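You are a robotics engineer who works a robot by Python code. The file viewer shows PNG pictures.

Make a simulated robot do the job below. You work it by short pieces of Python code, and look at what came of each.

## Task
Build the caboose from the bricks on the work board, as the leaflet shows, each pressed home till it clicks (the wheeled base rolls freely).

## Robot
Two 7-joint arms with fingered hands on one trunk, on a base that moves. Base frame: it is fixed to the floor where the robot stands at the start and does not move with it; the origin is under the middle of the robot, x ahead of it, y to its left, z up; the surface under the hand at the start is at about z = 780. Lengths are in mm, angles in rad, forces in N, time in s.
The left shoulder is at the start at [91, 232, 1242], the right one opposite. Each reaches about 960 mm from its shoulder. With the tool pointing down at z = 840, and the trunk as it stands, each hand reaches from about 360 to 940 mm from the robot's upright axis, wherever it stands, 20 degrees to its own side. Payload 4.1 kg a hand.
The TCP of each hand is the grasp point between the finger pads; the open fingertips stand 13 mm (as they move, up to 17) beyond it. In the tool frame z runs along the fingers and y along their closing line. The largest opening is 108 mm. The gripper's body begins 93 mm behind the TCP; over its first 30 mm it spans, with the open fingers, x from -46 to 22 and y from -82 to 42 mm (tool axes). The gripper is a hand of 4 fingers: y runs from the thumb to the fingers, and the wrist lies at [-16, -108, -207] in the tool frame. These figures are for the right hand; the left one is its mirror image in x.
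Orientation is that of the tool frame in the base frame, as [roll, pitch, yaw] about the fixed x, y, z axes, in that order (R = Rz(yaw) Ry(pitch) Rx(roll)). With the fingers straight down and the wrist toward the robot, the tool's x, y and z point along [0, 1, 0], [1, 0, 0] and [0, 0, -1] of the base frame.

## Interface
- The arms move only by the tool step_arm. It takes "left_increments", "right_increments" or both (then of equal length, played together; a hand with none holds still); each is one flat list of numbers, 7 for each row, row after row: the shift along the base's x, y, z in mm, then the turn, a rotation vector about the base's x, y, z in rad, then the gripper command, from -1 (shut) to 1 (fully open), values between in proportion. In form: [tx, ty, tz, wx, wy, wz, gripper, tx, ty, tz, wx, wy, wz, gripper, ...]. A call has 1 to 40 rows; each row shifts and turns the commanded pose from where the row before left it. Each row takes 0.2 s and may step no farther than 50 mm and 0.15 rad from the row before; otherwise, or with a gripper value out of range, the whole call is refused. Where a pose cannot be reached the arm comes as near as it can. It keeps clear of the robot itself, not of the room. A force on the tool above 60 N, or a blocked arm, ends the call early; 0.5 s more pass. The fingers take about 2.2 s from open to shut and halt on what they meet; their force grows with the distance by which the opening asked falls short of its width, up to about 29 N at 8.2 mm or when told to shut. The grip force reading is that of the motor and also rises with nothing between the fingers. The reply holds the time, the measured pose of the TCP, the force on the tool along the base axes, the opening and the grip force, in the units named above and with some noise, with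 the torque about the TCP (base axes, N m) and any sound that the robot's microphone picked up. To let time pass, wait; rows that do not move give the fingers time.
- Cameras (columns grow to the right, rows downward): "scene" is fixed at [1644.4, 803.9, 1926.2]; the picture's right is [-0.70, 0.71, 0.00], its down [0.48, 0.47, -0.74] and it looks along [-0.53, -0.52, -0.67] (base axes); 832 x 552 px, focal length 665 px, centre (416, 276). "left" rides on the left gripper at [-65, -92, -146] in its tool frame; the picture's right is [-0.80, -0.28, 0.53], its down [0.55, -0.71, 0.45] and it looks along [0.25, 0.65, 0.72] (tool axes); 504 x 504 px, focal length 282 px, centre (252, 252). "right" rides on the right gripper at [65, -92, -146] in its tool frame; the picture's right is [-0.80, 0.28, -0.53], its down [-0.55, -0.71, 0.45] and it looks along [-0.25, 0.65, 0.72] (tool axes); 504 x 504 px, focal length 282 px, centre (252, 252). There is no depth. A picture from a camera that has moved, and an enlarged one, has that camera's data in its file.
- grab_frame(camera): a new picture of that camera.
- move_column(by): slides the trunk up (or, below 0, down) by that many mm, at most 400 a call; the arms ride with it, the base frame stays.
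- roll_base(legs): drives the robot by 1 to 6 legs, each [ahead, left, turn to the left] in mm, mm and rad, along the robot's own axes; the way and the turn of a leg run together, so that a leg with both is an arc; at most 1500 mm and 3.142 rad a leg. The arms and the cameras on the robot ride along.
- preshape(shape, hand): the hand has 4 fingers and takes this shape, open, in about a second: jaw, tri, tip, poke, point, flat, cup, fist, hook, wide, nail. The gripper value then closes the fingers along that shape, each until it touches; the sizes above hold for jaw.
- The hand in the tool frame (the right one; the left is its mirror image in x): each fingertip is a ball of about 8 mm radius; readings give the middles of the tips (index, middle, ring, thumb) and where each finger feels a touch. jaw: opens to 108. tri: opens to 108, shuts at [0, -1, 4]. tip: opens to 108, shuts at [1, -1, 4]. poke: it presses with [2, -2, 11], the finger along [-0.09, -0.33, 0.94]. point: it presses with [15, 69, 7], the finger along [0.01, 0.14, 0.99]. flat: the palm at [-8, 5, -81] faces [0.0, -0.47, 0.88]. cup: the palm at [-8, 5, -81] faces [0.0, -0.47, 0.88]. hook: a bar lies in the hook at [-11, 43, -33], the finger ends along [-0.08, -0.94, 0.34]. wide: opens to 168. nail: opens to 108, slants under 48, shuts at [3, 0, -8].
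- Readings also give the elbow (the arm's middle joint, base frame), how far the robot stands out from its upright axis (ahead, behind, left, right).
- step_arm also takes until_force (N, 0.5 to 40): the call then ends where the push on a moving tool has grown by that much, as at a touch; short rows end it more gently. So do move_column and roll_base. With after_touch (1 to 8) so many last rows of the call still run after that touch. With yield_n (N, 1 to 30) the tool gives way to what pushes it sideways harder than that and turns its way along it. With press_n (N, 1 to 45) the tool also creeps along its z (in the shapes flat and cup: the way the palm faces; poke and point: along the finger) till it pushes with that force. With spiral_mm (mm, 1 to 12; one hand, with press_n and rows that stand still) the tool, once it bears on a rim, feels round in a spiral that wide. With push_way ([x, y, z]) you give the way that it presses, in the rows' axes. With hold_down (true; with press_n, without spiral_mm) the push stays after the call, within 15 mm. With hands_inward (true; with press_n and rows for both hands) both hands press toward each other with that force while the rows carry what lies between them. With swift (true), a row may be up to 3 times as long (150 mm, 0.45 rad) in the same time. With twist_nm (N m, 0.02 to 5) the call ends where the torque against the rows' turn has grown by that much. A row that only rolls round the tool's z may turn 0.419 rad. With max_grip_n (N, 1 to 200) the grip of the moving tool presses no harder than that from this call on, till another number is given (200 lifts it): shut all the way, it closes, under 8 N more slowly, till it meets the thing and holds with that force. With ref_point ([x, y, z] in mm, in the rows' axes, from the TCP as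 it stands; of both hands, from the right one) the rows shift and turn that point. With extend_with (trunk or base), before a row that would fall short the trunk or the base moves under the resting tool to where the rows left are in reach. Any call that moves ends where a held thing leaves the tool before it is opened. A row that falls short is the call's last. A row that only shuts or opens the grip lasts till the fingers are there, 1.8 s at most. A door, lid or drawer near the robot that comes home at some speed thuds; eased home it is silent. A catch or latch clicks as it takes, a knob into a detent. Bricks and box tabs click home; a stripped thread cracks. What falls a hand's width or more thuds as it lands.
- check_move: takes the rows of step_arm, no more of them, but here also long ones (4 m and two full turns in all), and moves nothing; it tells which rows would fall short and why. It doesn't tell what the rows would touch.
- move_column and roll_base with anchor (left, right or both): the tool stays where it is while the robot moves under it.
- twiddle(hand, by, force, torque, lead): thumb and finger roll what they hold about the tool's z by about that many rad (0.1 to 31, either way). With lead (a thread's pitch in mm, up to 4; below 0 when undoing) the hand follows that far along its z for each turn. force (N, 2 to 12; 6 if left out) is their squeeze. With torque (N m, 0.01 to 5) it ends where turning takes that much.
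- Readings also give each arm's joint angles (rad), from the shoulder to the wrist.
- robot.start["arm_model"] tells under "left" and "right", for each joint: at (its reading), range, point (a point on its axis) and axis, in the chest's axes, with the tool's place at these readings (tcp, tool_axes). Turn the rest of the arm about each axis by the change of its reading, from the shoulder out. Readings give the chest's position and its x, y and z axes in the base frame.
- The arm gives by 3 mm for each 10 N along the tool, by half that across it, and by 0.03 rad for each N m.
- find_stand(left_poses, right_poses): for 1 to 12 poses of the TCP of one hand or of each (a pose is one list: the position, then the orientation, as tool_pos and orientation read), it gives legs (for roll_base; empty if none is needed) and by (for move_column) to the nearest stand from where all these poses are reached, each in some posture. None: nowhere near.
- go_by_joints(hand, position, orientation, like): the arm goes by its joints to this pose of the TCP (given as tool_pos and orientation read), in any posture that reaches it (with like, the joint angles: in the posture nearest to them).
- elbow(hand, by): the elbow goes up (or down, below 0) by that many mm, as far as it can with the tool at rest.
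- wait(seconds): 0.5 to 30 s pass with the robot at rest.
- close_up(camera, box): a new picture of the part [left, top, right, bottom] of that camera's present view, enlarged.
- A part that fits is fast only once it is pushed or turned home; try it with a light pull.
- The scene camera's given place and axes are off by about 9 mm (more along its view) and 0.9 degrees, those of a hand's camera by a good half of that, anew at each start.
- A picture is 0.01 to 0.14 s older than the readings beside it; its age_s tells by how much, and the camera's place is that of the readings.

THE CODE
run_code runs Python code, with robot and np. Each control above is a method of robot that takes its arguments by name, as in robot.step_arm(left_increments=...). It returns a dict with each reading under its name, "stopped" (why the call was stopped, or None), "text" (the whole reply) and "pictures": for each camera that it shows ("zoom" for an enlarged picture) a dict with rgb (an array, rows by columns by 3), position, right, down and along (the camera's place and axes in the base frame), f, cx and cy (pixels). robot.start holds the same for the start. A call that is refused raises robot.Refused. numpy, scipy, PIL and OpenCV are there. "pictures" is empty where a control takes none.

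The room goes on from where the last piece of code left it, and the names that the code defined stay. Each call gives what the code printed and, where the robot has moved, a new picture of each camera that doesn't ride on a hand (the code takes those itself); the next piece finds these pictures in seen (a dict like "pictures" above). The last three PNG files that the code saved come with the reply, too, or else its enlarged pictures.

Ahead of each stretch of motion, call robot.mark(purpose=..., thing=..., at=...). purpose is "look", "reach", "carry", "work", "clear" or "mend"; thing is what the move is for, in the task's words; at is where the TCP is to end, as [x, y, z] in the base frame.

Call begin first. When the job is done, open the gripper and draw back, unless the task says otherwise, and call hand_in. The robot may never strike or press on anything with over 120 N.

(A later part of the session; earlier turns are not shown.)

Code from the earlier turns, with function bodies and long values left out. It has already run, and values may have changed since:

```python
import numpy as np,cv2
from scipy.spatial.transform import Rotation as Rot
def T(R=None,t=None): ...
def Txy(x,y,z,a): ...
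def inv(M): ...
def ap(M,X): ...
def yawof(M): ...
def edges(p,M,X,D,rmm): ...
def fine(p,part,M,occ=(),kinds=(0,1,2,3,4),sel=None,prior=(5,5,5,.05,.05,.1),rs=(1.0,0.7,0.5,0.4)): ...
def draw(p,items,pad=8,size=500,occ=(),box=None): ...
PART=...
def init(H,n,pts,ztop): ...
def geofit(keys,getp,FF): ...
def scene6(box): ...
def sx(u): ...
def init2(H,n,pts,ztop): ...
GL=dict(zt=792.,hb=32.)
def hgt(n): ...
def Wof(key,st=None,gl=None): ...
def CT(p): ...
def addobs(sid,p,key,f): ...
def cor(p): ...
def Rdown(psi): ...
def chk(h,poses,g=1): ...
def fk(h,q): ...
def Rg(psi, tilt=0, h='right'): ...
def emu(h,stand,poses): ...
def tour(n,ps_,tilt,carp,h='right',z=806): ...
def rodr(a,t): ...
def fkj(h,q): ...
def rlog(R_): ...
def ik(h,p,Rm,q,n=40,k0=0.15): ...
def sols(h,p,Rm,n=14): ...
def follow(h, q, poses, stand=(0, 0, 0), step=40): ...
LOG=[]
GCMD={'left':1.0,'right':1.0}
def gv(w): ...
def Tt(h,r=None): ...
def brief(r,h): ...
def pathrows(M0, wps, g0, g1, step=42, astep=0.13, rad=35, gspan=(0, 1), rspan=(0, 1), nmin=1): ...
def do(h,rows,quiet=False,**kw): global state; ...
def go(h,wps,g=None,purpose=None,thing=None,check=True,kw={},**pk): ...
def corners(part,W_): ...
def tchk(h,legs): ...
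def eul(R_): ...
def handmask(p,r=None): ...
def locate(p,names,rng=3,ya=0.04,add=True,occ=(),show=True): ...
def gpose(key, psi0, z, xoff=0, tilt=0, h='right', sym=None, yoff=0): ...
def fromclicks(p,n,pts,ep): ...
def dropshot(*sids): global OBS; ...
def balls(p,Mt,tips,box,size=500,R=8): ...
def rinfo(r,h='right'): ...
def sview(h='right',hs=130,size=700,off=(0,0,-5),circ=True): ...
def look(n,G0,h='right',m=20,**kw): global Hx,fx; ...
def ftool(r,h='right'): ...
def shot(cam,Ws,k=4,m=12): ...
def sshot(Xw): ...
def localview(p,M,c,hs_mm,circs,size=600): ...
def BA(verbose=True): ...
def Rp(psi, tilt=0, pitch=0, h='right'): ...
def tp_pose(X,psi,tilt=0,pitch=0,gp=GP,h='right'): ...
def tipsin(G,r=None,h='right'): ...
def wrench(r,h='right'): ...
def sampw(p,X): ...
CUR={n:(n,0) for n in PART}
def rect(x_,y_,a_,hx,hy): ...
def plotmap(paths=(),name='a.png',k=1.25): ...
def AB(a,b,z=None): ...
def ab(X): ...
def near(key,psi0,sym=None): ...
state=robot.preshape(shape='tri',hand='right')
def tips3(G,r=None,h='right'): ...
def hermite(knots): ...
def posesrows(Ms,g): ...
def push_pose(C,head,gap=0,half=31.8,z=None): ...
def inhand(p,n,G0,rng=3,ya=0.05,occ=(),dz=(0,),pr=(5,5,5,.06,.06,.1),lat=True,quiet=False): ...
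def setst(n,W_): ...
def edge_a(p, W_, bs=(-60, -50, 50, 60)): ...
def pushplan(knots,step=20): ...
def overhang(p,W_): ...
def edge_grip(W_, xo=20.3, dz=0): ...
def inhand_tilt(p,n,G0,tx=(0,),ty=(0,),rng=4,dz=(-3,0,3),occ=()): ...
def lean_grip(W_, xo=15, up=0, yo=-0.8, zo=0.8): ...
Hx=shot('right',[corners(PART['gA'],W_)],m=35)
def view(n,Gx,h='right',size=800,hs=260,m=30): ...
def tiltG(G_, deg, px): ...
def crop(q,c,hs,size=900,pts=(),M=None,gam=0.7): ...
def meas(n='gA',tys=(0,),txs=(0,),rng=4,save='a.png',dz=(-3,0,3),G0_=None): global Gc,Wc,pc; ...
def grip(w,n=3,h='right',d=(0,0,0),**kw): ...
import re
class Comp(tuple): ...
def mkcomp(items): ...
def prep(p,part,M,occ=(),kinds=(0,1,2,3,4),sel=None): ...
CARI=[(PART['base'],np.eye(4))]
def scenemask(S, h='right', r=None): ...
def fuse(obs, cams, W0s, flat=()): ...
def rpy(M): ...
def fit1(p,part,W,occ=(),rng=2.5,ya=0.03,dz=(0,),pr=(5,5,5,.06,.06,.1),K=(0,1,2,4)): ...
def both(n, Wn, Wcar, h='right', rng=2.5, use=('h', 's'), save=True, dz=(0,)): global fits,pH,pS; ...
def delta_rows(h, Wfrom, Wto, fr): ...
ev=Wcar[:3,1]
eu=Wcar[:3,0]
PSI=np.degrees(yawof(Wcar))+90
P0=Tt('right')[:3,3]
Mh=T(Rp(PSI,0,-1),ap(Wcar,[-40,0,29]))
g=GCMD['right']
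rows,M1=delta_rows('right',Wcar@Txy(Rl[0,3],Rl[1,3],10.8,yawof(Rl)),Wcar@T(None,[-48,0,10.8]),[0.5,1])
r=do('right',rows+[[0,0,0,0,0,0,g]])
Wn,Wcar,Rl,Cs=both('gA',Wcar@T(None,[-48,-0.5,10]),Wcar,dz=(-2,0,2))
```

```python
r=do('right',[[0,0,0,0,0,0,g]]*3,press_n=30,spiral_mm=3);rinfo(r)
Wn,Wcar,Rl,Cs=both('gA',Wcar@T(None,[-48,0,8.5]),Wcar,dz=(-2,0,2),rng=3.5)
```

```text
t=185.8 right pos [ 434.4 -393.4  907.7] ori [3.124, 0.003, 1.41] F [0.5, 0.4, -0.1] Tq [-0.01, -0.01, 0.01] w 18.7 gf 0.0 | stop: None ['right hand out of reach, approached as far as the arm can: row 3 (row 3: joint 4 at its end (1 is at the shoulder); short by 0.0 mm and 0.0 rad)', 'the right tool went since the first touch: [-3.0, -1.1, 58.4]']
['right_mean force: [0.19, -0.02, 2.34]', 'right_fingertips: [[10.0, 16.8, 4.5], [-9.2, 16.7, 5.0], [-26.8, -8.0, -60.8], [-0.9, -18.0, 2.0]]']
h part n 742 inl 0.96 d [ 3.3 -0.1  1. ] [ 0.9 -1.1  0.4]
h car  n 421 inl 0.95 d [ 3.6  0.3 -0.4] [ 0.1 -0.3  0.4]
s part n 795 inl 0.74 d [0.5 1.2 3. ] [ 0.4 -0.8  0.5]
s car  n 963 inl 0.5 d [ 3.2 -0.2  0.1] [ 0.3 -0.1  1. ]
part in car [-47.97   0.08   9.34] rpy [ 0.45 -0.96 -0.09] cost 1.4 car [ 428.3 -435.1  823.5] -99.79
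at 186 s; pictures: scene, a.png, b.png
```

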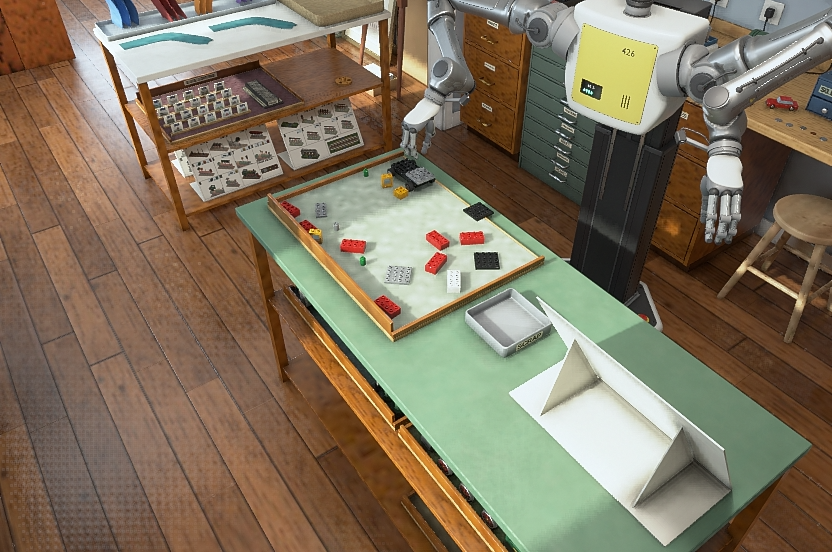

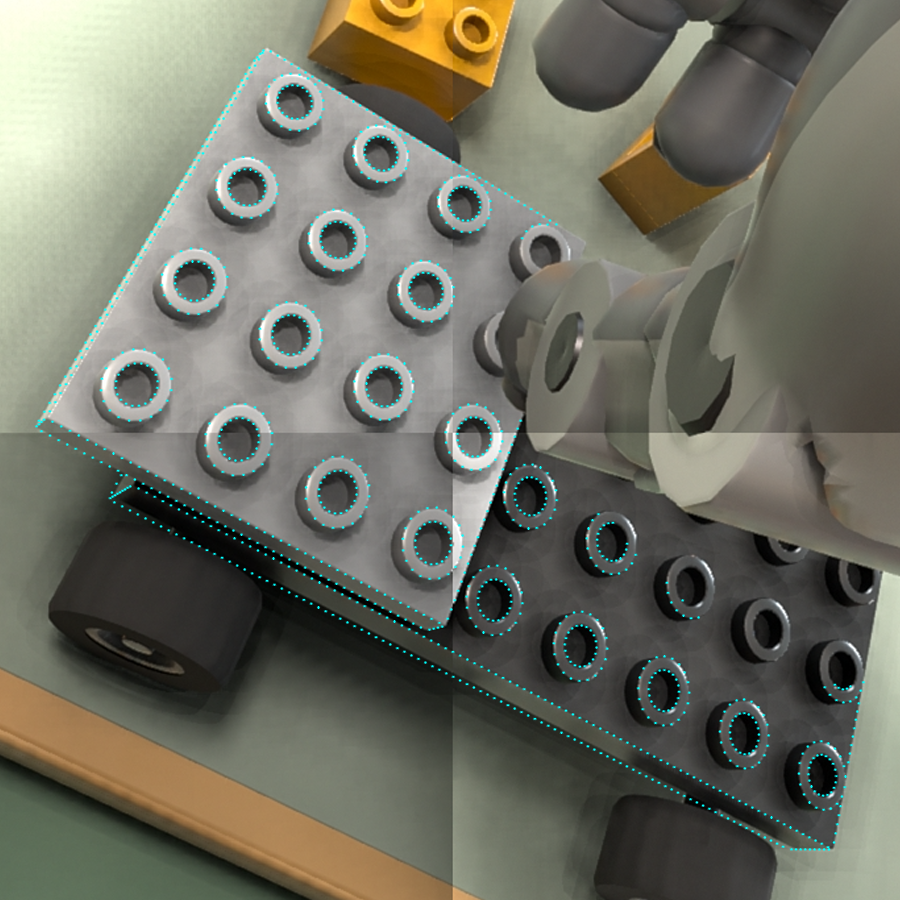

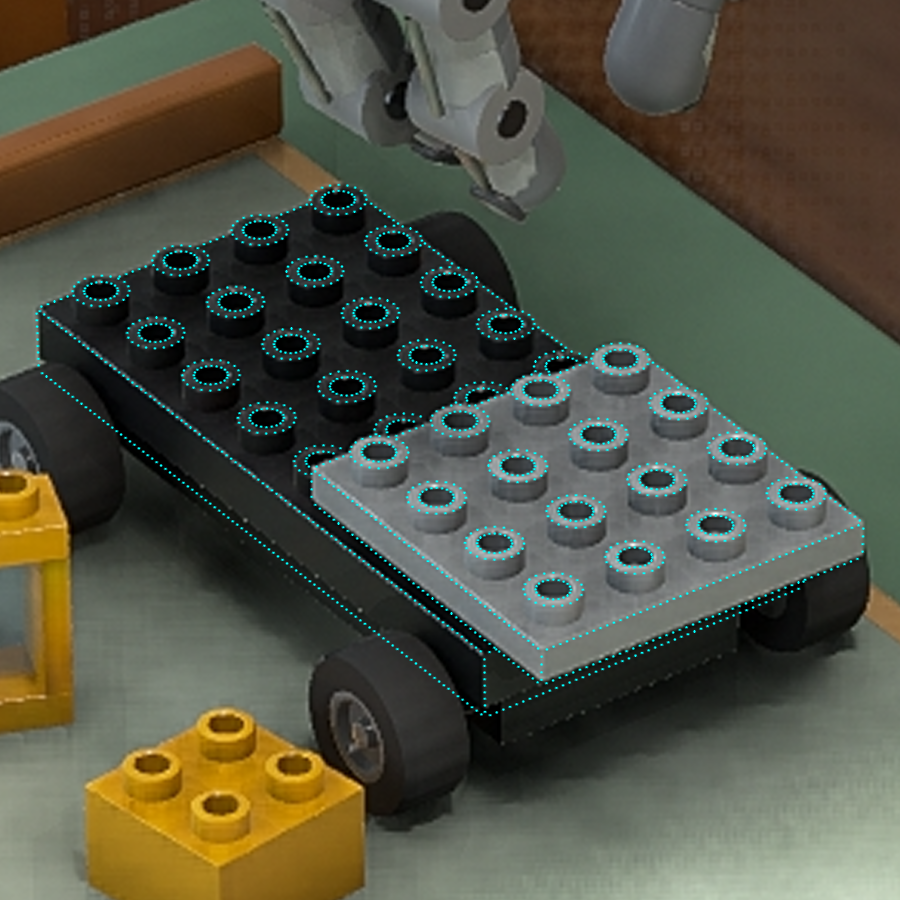

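```python
PSI=np.degrees(yawof(Wcar))+90
Mh=T(Rp(PSI,0,-1),ap(Wcar,[-40,0,27]))
r=go('right',[Mh],None,'work','grey 4x4 plate')
r=do('right',[[0,0,-3.5,0,0,0,g]]*7,until_force=35);rinfo(r)
Wn,Wcar,Rl,Cs=both('gA',Wcar@T(None,[-48,0,7.5]),Wcar,dz=(-2,0,2),rng=3.5)
```

```text
t=186.7 right pos [ 433.2 -395.1  851.4] ori [3.127, 0.003, 1.401] F [0.2, 0.1, 1.1] Tq [-0.01, -0.01, -0.01] w 18.7 gf 0.1 | stop: None []
   err [-1.87  0.68  0.72] [-2.47  3.33  1.02] rows 2
t=188.7 right pos [ 434.8 -395.8  847.1] ori [3.132, -0.001, 1.395] F [0.5, 0.1, 1.4] Tq [0.0, -0.03, 0.0] w 15.7 gf 0.0 | stop: stopped in row 7 (right hand): the force on the tool changed by as much as was asked; the commanded pose now lies on the row's line, as far along as the tool got ["stopped in row 7 (right hand): the force on the tool changed by as much as was asked; the commanded pose now lies on the row's line, as far along as the tool got"]
['right_fingertips: [[8.8, 15.6, 4.4], [-9.0, 15.5, 3.7], [-26.8, -8.0, -60.8], [0.5, -16.0, 2.6]]', 'right_touch: [[14.6, 19.1, 9.5], [-6.6, 21.4, 8.9], -, [-0.6, -19.6, 12.0]]']
h part n 456 inl 0.94 d [ 0.9 -0.7  1.9] [ 4.3 -0.3 -0.1]
h car  n 206 inl 0.93 d [ 1.4 -0.2  0.9] [ 0.5 -0.2 -0.3]
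s part n 577 inl 0.23 d [-2.6  0.7 -2.4] [ 0.6  0.9 -1.1]
s car  n 487 inl 0.43 d [-0.1  0.1  0.4] [0.4 0.1 0.3]
part in car [-48.42  -0.57   8.68] rpy [ 4.24 -0.22  0.13] cost 2.1 car [ 427.8 -436.1  823.6] -99.82
at 189 s; pictures: scene, a.png, b.png
```

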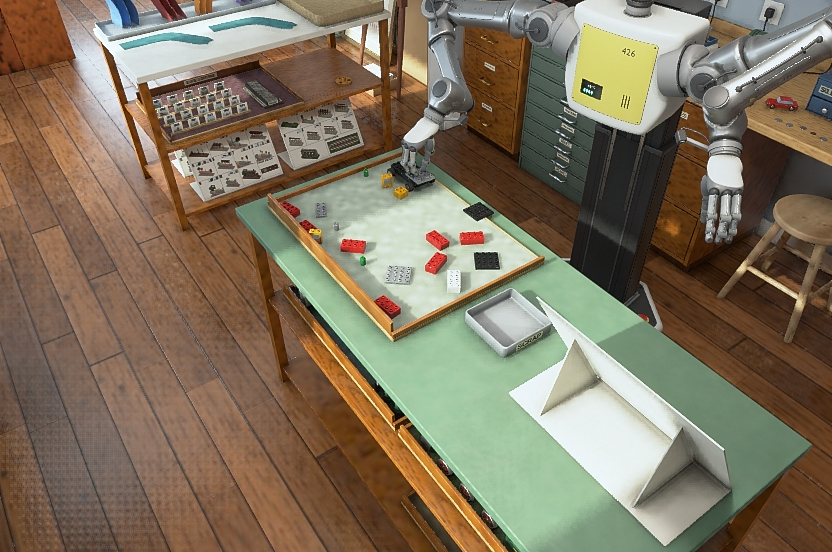

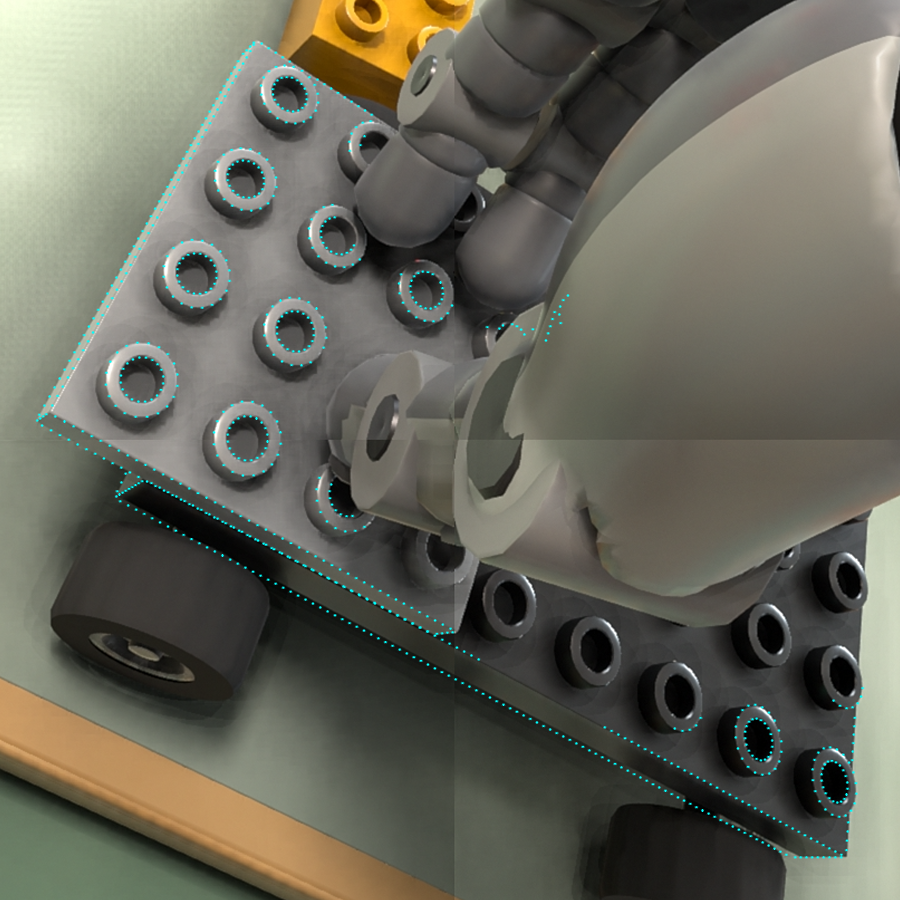

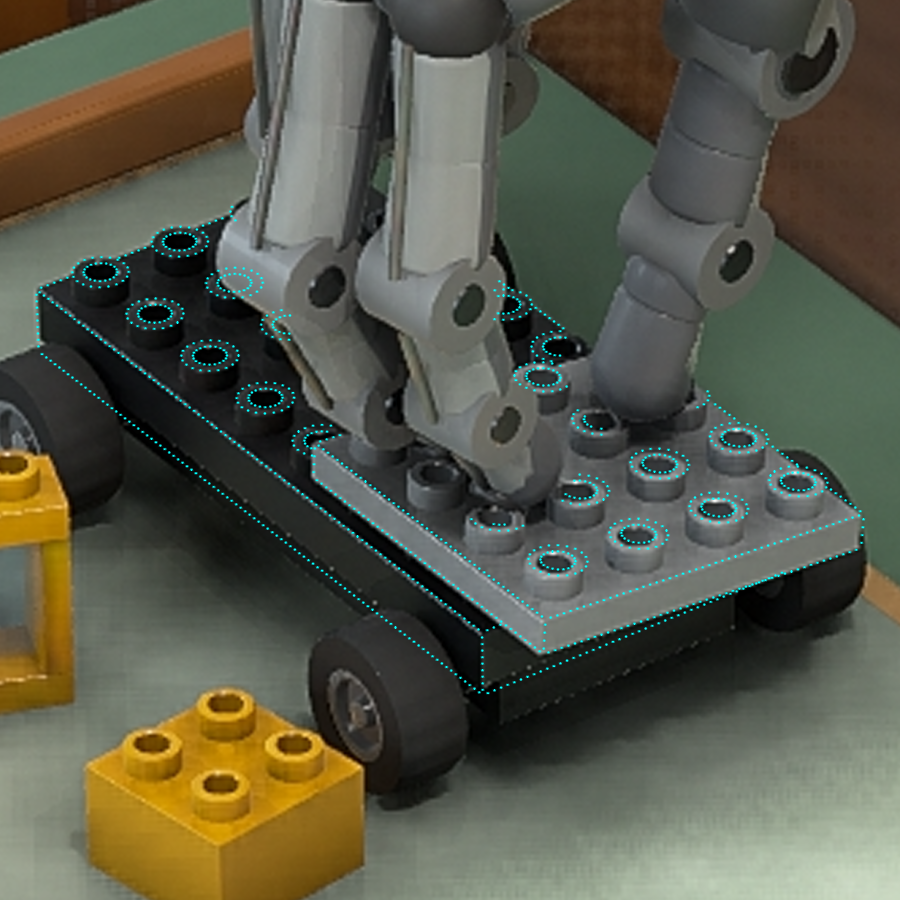

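```python
xa=Tt('right')[:3,0]
rv=xa*np.radians(6)
r=do('right',[list(ev*1.0+[0,0,-1])+list(rv)+[g]]+[[0,0,-3,0,0,0,g]]*3+[[0,0,0,0,0,0,g]]*2);rinfo(r);wrench(r)
Wn,Wcar,Rl,Cs=both('gA',Wcar@T(Rot.from_rotvec([0.03,0,0]).as_matrix(),[-48,0,8]),Wcar,dz=(-2,0,2),rng=2.5)
```

```text
t=190.6 right pos [ 435.4 -392.7  847.1] ori [-3.06, -0.002, 1.398] F [-5.6, 1.2, 24.1] Tq [0.05, 0.12, -0.04] w 17.2 gf 0.1 | stop: None []
['right_mean force: [-4.08, 0.83, 23.48]', 'right_fingertips: [[8.8, 15.6, 4.4], [-9.0, 15.5, 3.7], [-26.8, -8.0, -60.8], [-0.4, -17.5, 2.4]]', 'right_touch: [[5.9, 16.2, 12.1], [-13.3, 19.2, 10.1], -, [3.1, -21.3, 12.9]]']
   Fz 23.48 bearing point along y -5.0 along x 1.0
h part n 453 inl 0.93 d [-2.7  0.1  0.8] [ 1.6 -0.5  0.1]
h car  n 185 inl 0.98 d [-2.1  0.5  0.5] [ 0.1 -0.4 -0.2]
s part n 483 inl 0.65 d [ 0.3 -3.  -2.8] [ 1.5 -1.2 -0. ]
s car  n 462 inl 0.44 d [-3.1 -0.2 -0.2] [ 0.3 -0.1  0.4]
part in car [-48.17  -0.23   7.92] rpy [ 3.34 -1.12 -0.03] cost 2.1 car [ 428.4 -433.7  823.6] -99.82
at 191 s; pictures: scene, a.png, b.png
```

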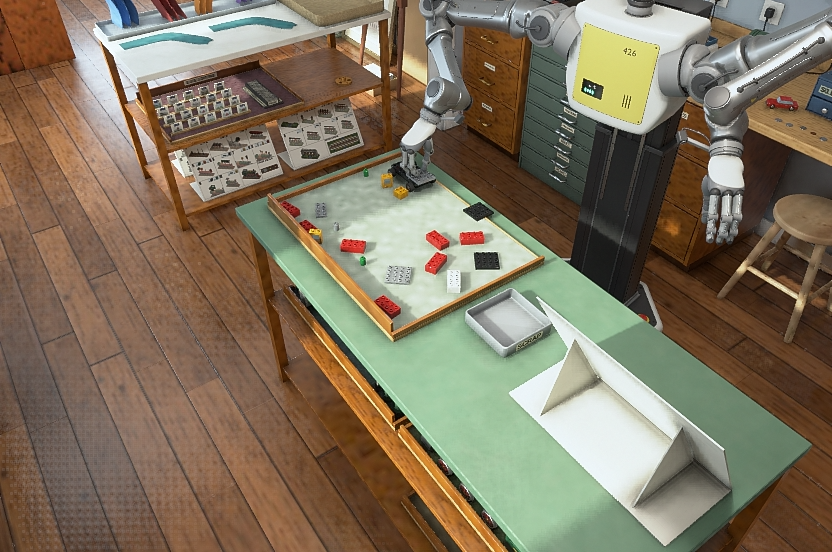

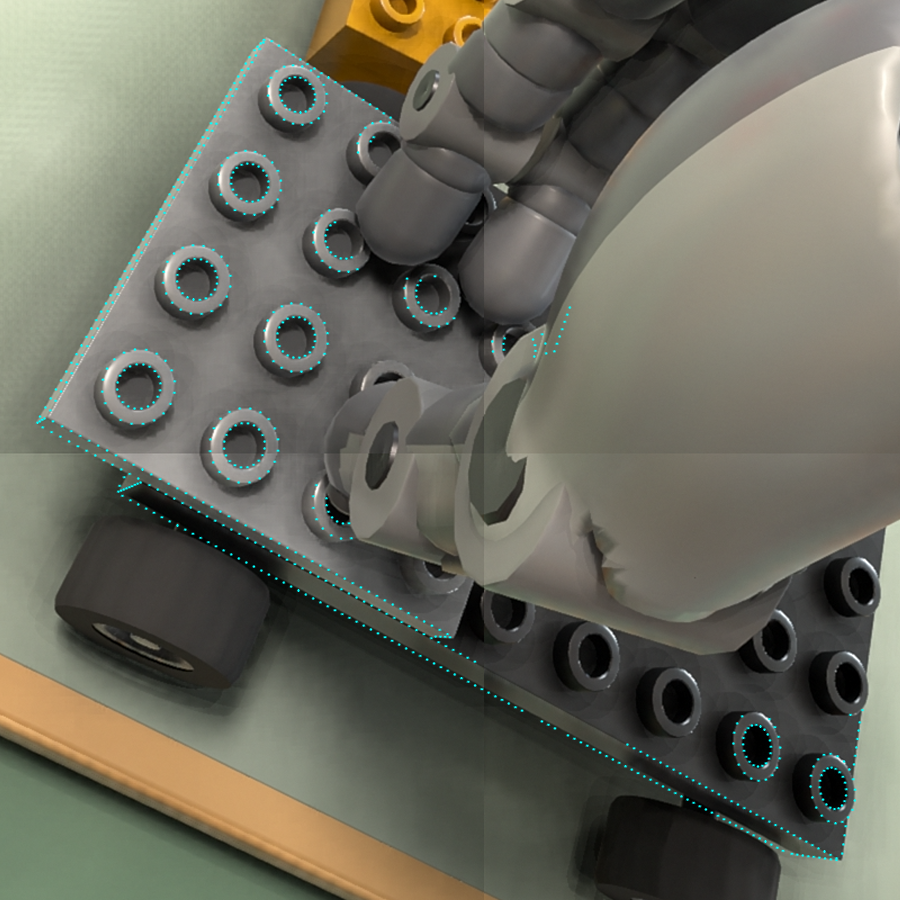

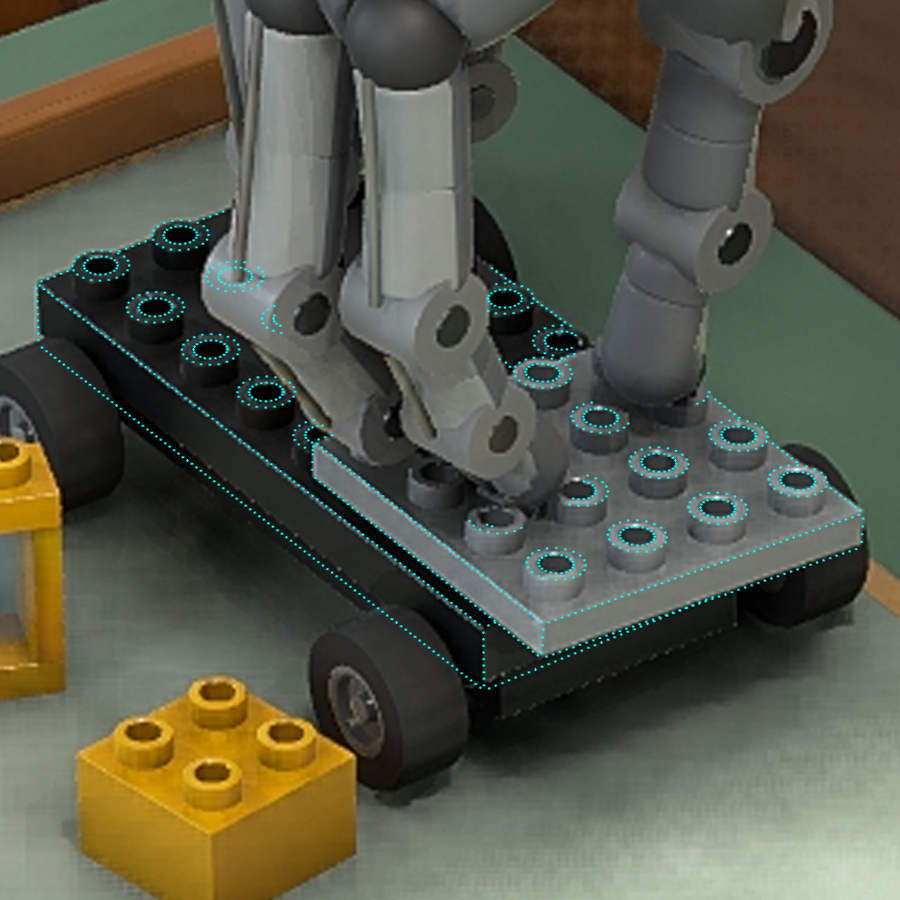

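```python
rv=xa*np.radians(5)
r=do('right',[list(ev*-1.0+[0,0,0])+list(rv)+[g]]+[[0,0,-2,0,0,0,g]]*2+[[0,0,0,0,0,0,g]]*2);rinfo(r);wrench(r)
Wn,Wcar,Rl,Cs=both('gA',Wcar@T(Rot.from_rotvec([0.02,0,0]).as_matrix(),[-48,0,7.5]),Wcar,dz=(-2,0,2),rng=2.5)
```

```text
t=192.1 right pos [ 436.5 -392.2  844.3] ori [-2.984, 0.0, 1.397] F [-2.6, -0.9, 29.3] Tq [-0.08, -0.37, 0.01] w 17.2 gf 0.1 | stop: None []
['right_mean force: [-2.17, 0.9, 28.63]', 'right_fingertips: [[9.7, 13.8, 4.1], [-9.2, 15.1, 3.3], [-26.8, -8.0, -60.8], [0.2, -17.3, 4.0]]', 'right_touch: [[5.6, 16.5, 10.8], [-13.9, 20.7, 8.1], -, [1.2, -20.1, 13.0]]']
   Fz 28.63 bearing point along y 13.0 along x -1.0
h part n 442 inl 0.93 d [-1.3  0.3 -1.1] [-0.9 -1.8  0.1]
h car  n 196 inl 0.9 d [-0.7  0.4 -0.3] [ 0.1 -0.5 -0.1]
s part n 458 inl 0.71 d [ 0.3 -1.1 -2.3] [-1.4 -2.2 -0.1]
s car  n 427 inl 0.37 d [-2.2  0.9  0.7] [-0.1 -0.2  0.1]
part in car [-48.44  -0.08   6.53] rpy [-0.12 -2.15 -0.  ] cost 0.4 car [ 428.8 -432.9  823.6] -99.84
at 192 s; pictures: scene, a.png, b.png
```

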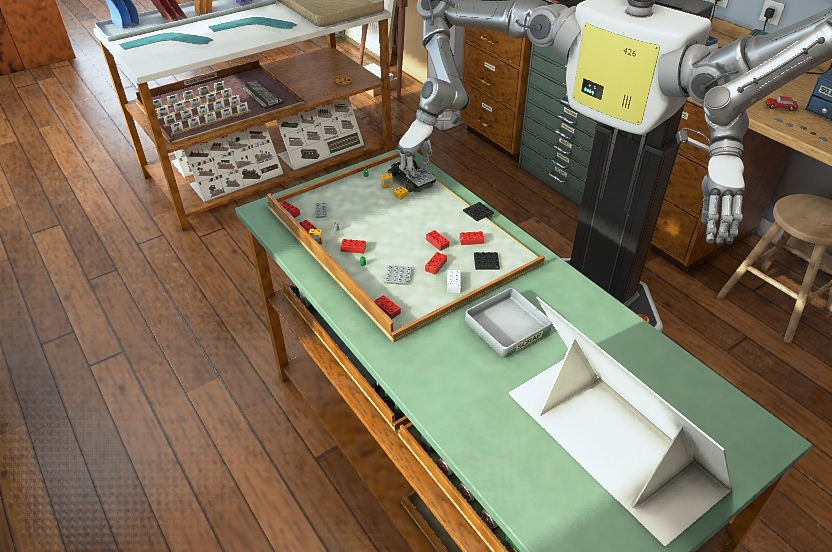

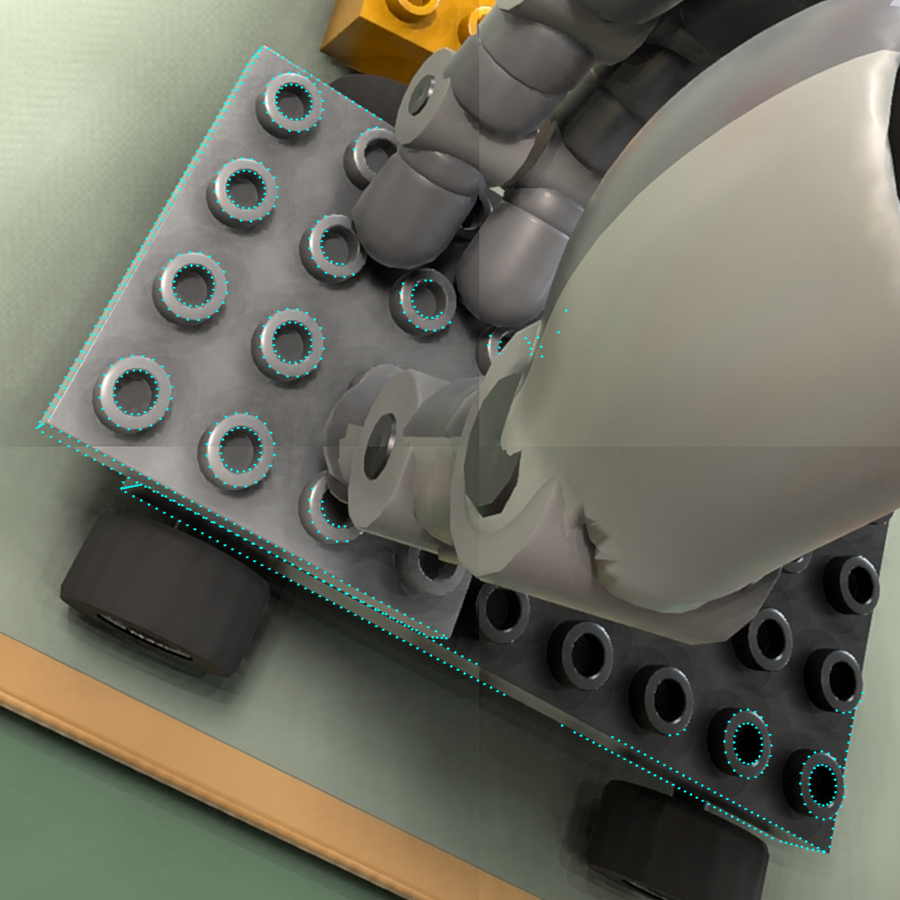

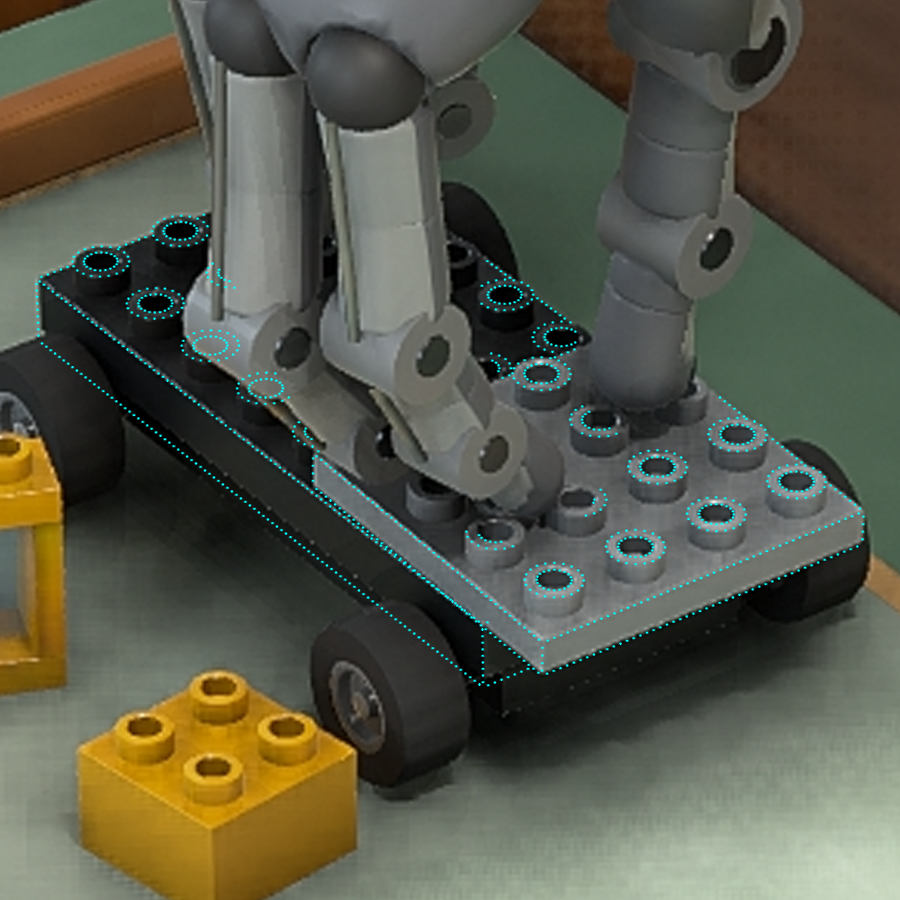

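```python
rv=ev*np.radians(7)
r=do('right',[list(eu*1.0+[0,0,-1])+list(rv)+[g]]+[[0,0,-1.5,0,0,0,g]]+[[0,0,0,0,0,0,g]]*2);rinfo(r);wrench(r)
Wn,Wcar,Rl,Cs=both('gA',Wcar@T(None,[-48,0,6.4]),Wcar,dz=(-1,0,1),rng=2.5)
```

```text
t=193.4 right pos [ 436.3 -393.1  844.6] ori [-2.995, -0.114, 1.405] F [-4.6, -0.3, 36.1] Tq [-0.31, -0.48, 0.17] w 18.6 gf 0.0 | stop: None []
['right_mean force: [-3.89, 0.8, 35.14]', 'right_fingertips: [[10.2, 15.9, 3.9], [-9.2, 15.1, 3.3], [-26.8, -8.0, -60.8], [-0.8, -17.4, 3.5]]', 'right_touch: [[9.4, 19.6, 10.1], [-13.9, 16.6, 8.6], -, -]']
   Fz 35.14 bearing point along y 14.0 along x -7.0
h part n 443 inl 0.95 d [-0.2 -0.2  0.4] [-0.5  0.2  0. ]
h car  n 241 inl 0.96 d [ 0.1 -0.2  0.4] [ 0.1 -0.1 -0.1]
s part n 478 inl 0.69 d [-0.4 -0.4 -0.4] [-0.8 -0.4 -0.2]
s car  n 422 inl 0.41 d [-1.7  0.7  0.7] [-0.3 -0.   0. ]
part in car [-48.25  -0.06   6.45] rpy [-0.62 -0.41 -0.06] cost 0.9 car [ 428.6 -432.7  823.7] -99.87
at 193 s; pictures: scene, a.png, b.png
```

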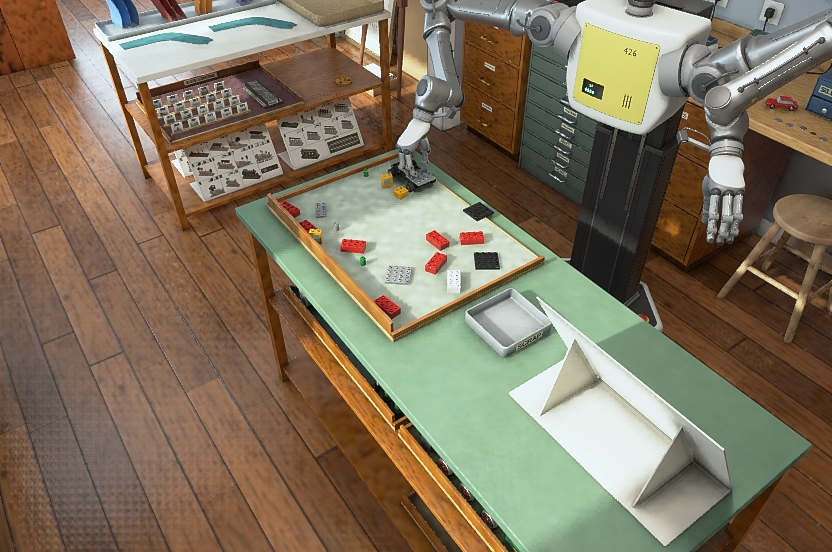

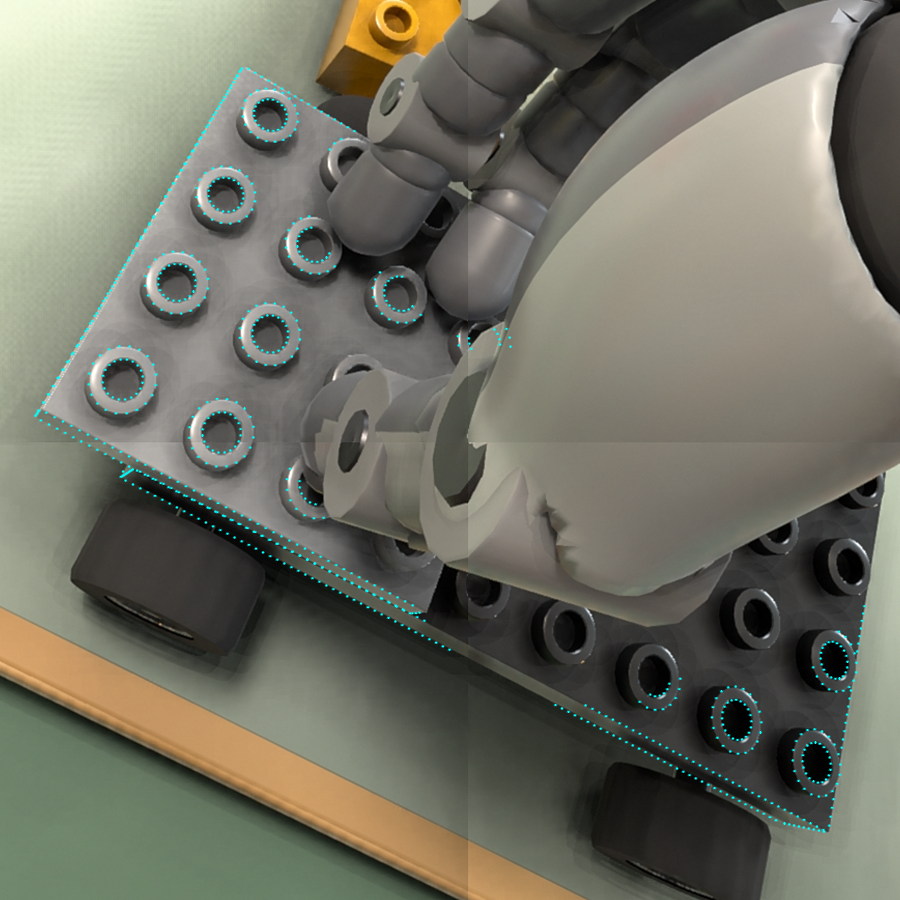

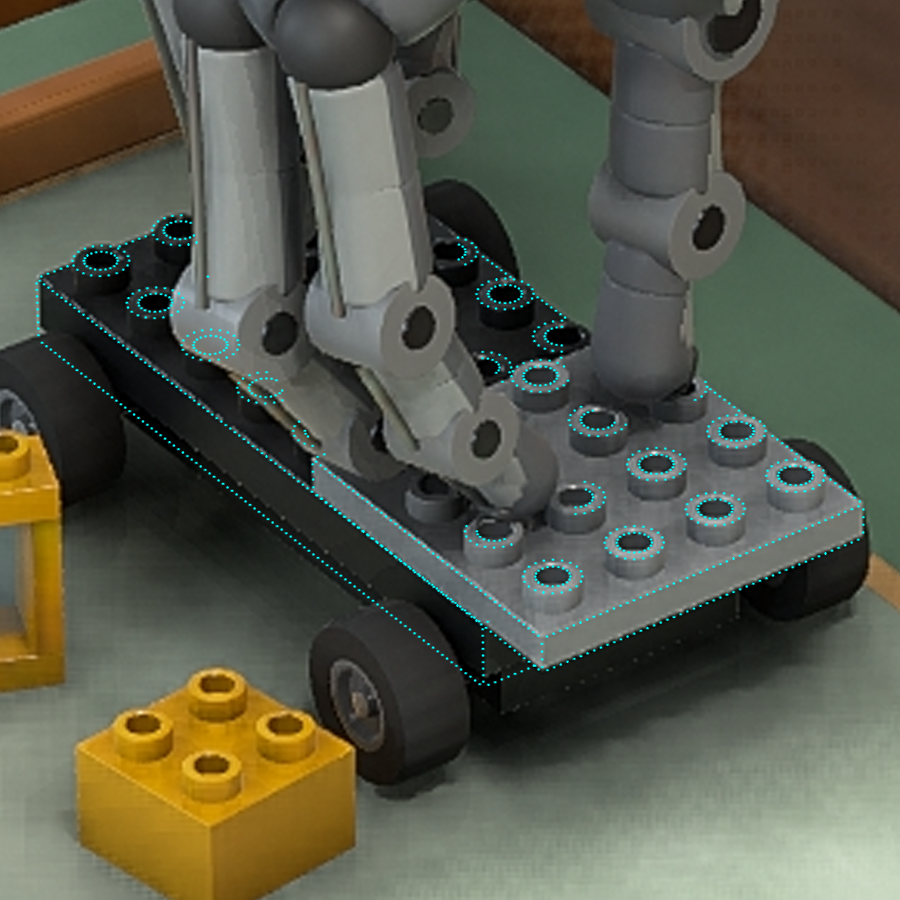

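```python
print([i for i,l in enumerate(LOG) if re.search('click|sound',l[3],re.I)], [k for k in state.keys()])
rv=-xa*np.radians(6)
r=do('right',[list(ev*0.5)+list(rv/2)+[g],[0,0,-0.5]+list(rv/2)+[g]]+[[0,0,0,0,0,0,g]]*2);rinfo(r);wrench(r)
Wn,Wcar,Rl,Cs=both('gA',Wcar@T(None,[-48,0,6.4]),Wcar,dz=(-1,0,1),rng=2.5)
```

```text
[] ['stopped', 'text', 'time', 'left_tool_pos', 'left_orientation', 'left_wrist_force', 'left_mean force', 'left_ft_torque', 'left_grip_width', 'left_grip_force', 'left_shape', 'left_fingertips', 'left_joint angles', 'left_elbow', 'right_tool_pos', 'right_orientation', 'right_wrist_force', 'right_mean force', 'right_ft_torque', 'right_grip_width', 'right_grip_force', 'right_shape', 'right_fingertips', 'right_touch', 'right_joint angles', 'right_elbow', "right joints allow a turn about the tool's z of", 'trunk travel left (down, up)', 'robot x, y, heading', 'stands out', 'chest position', 'chest axes', 'pictures']
t=194.8 right pos [ 433.9 -392.7  845.3] ori [-3.081, -0.118, 1.413] F [-8.7, 2.0, 38.1] Tq [-0.16, 0.19, 0.05] w 20.1 gf 0.1 | stop: None ['heard: click']
['right_mean force: [-8.28, 1.37, 36.98]', 'right_fingertips: [[10.1, 20.2, 5.1], [-9.9, 16.7, 5.2], [-26.8, -8.0, -60.8], [0.0, -17.0, 3.6]]', 'right_touch: [[13.6, 23.2, 10.8], [-13.6, 12.7, 13.3], -, [-3.7, -18.2, 11.9]]']
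   Fz 36.98 bearing point along y -4.0 along x -5.0
h part n 440 inl 0.96 d [-1.  -1.2  0.1] [ 0.1  0.1 -0.1]
h car  n 223 inl 0.95 d [-0.7 -1.3  0.6] [ 0.1 -0.3 -0.2]
s part n 493 inl 0.7 d [-1.4  0.2 -0.4] [-0.1 -0.5 -0.2]
s car  n 472 inl 0.51 d [-1.9  0.5  0.3] [-0.1 -0.2  0. ]
part in car [-48.3   -0.03   6.22] rpy [-0.01 -0.36 -0.05] cost 1.3 car [ 427.9 -431.9  823.7] -99.98
at 195 s; pictures: scene, a.png, b.png
```

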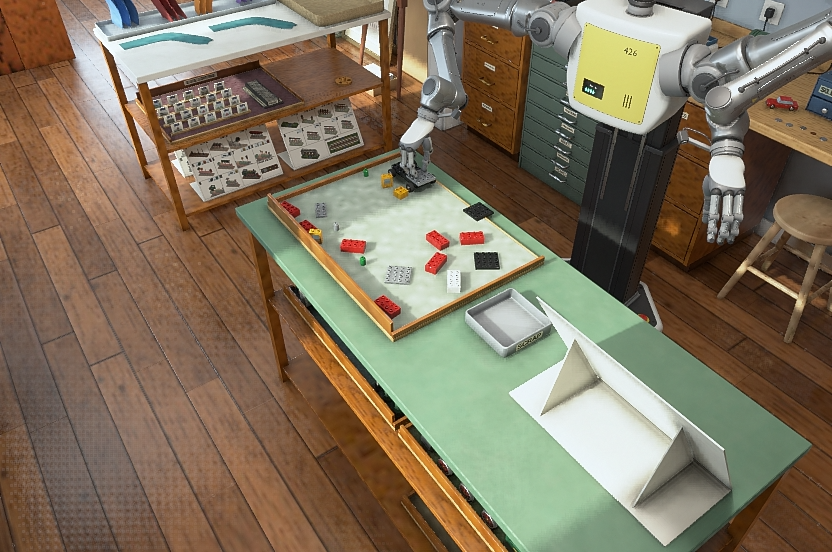

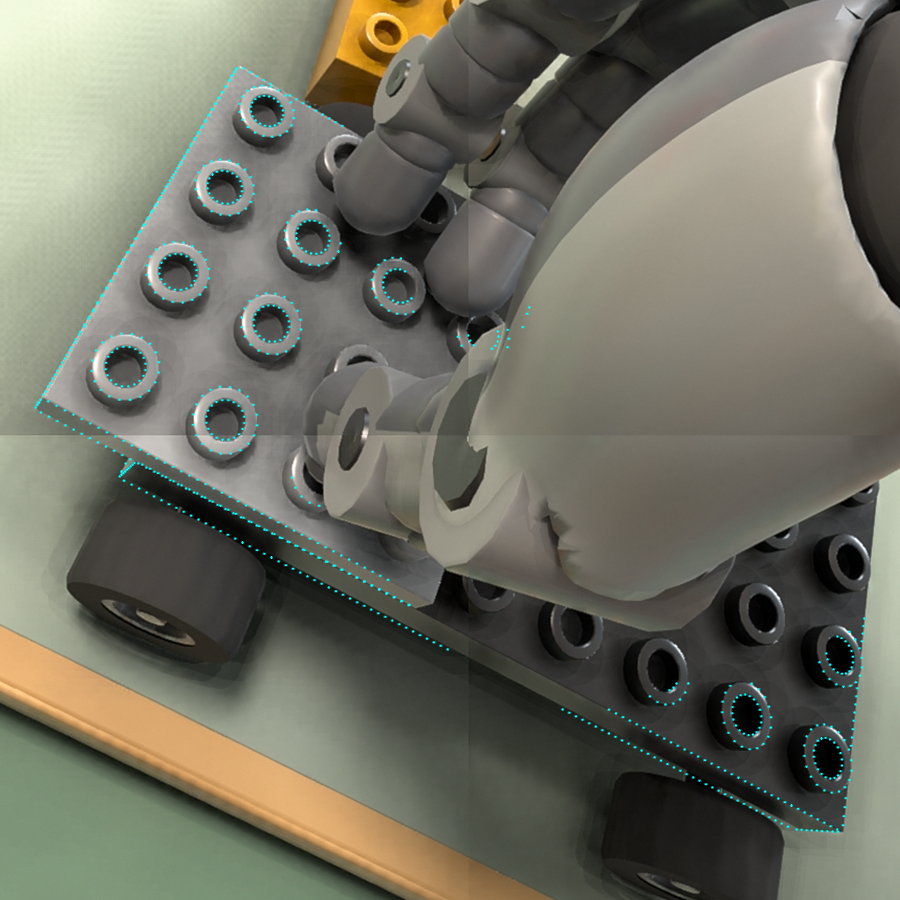

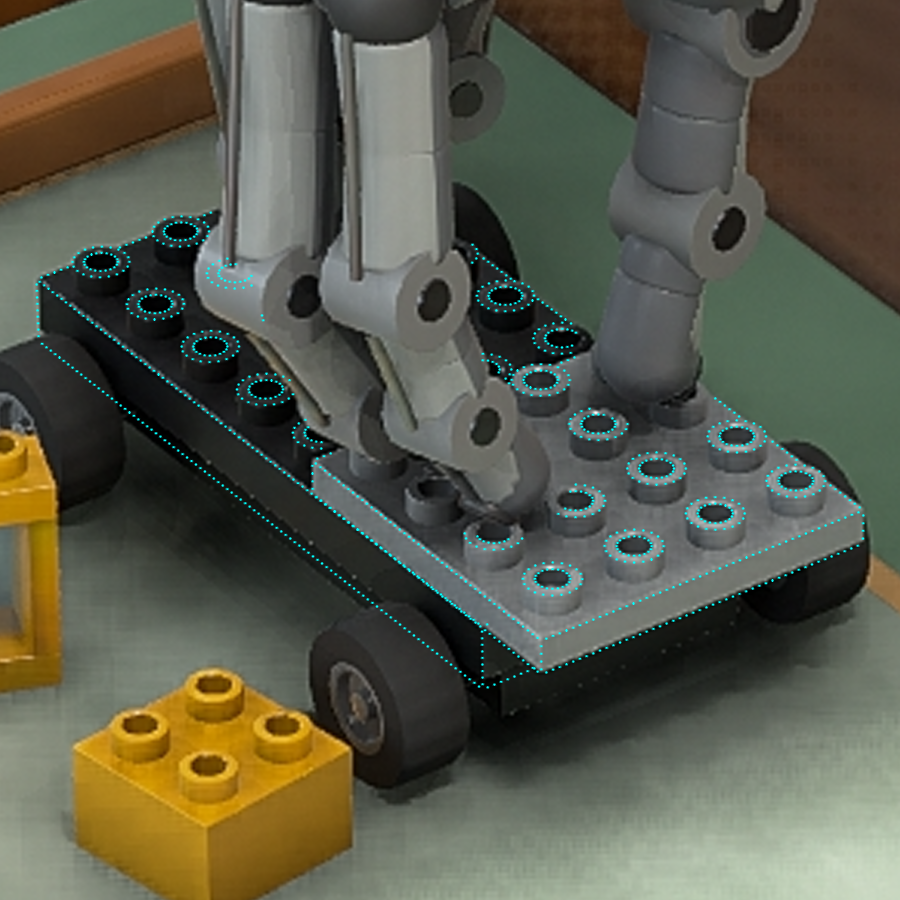

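```python
CARI.append((PART['gA'],T(None,[-48,0,6.4])));DONE=['gA']
Wg=Wof(CUR['g24']);print(Wg[:3,3],np.degrees(yawof(Wg)),PART['g24'])
P0=Tt('right')[:3,3]
M1=T(Rp(-12,0,0),P0+[6,0,32])
r=go('right',[P0+[0,0,22],M1],None,'clear','grey 4x4 plate',rad=8,rspan=(0.35,1),nmin=3)
robot.mark(purpose='reach',thing='grey 2x4 plate',at=[float(Wg[0,3]),float(Wg[1,3]),825.])
state=robot.preshape(shape='nail',hand='right');GCMD['right']=1.0;brief(state,'right');rinfo(state)
psi=np.degrees(yawof(Wg))+90
M2=T(Rp(psi,0,0),[Wg[0,3],Wg[1,3],GL['zt']+30])
r=go('right',[Wg[:3,3]*[1,1,0]+[-25,10,885],M2],gv(42),rad=60,gspan=(0,0.8),rspan=(0,0.8));rinfo(r)
G=look('g24',inv(Tt('right'))@Wg,rng=4)
draw(Hx,[(PART['g24'],inv(CT(Hx))@Hx['tool']@G)],pad=40,size=800).save('a.png')
sview(circ=True).save('b.png')
```

```text
[ 727.49 -504.2   797.83] -126.96264399112248 (4, 2, 6.4)
t=196.6 right pos [ 438.9 -395.7  860.1] ori [-3.129, -0.005, 1.358] F [-0.2, -1.2, -0.4] Tq [-0.04, 0.0, 0.02] w 17.9 gf 0.0 | stop: None []
   err [ -1.   -3.  -17.2] [ 7.53 11.27 -3.33] rows 3
t=197.5 right pos [ 439.  -395.7  860.1] ori [-3.129, -0.005, 1.358] F [-0.9, -0.1, -0.6] Tq [0.01, 0.02, -0.01] w 103.9 gf 0.0 | stop: None []
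['right_fingertips: [[1.2, 59.7, 3.8], [-10.1, -3.9, -49.9], [-26.8, -8.0, -60.8], [-7.1, -61.2, 2.1]]']
t=200.5 right pos [ 730.7 -505.   821.4] ori [3.138, 0.0, 0.924] F [0.1, -1.1, -0.3] Tq [0.02, -0.01, 0.01] w 41.7 gf 0.0 | stop: None []
   err [ 3.21 -0.8  -0.03] [-2.16 -2.87 -1.68] rows 10
['right_fingertips: [[0.4, 26.9, -8.2], [-9.4, -4.4, -50.7], [-26.8, -8.0, -60.8], [-0.8, -29.0, -9.3]]']
g24 in tool [-1.7  -3.67 24.77] world [ 726.   -503.89  797.57] rpy deg [   0.66   -0.34 -126.92] n 302 inl 0.97
at 201 s; pictures: scene, a.png, b.png
```

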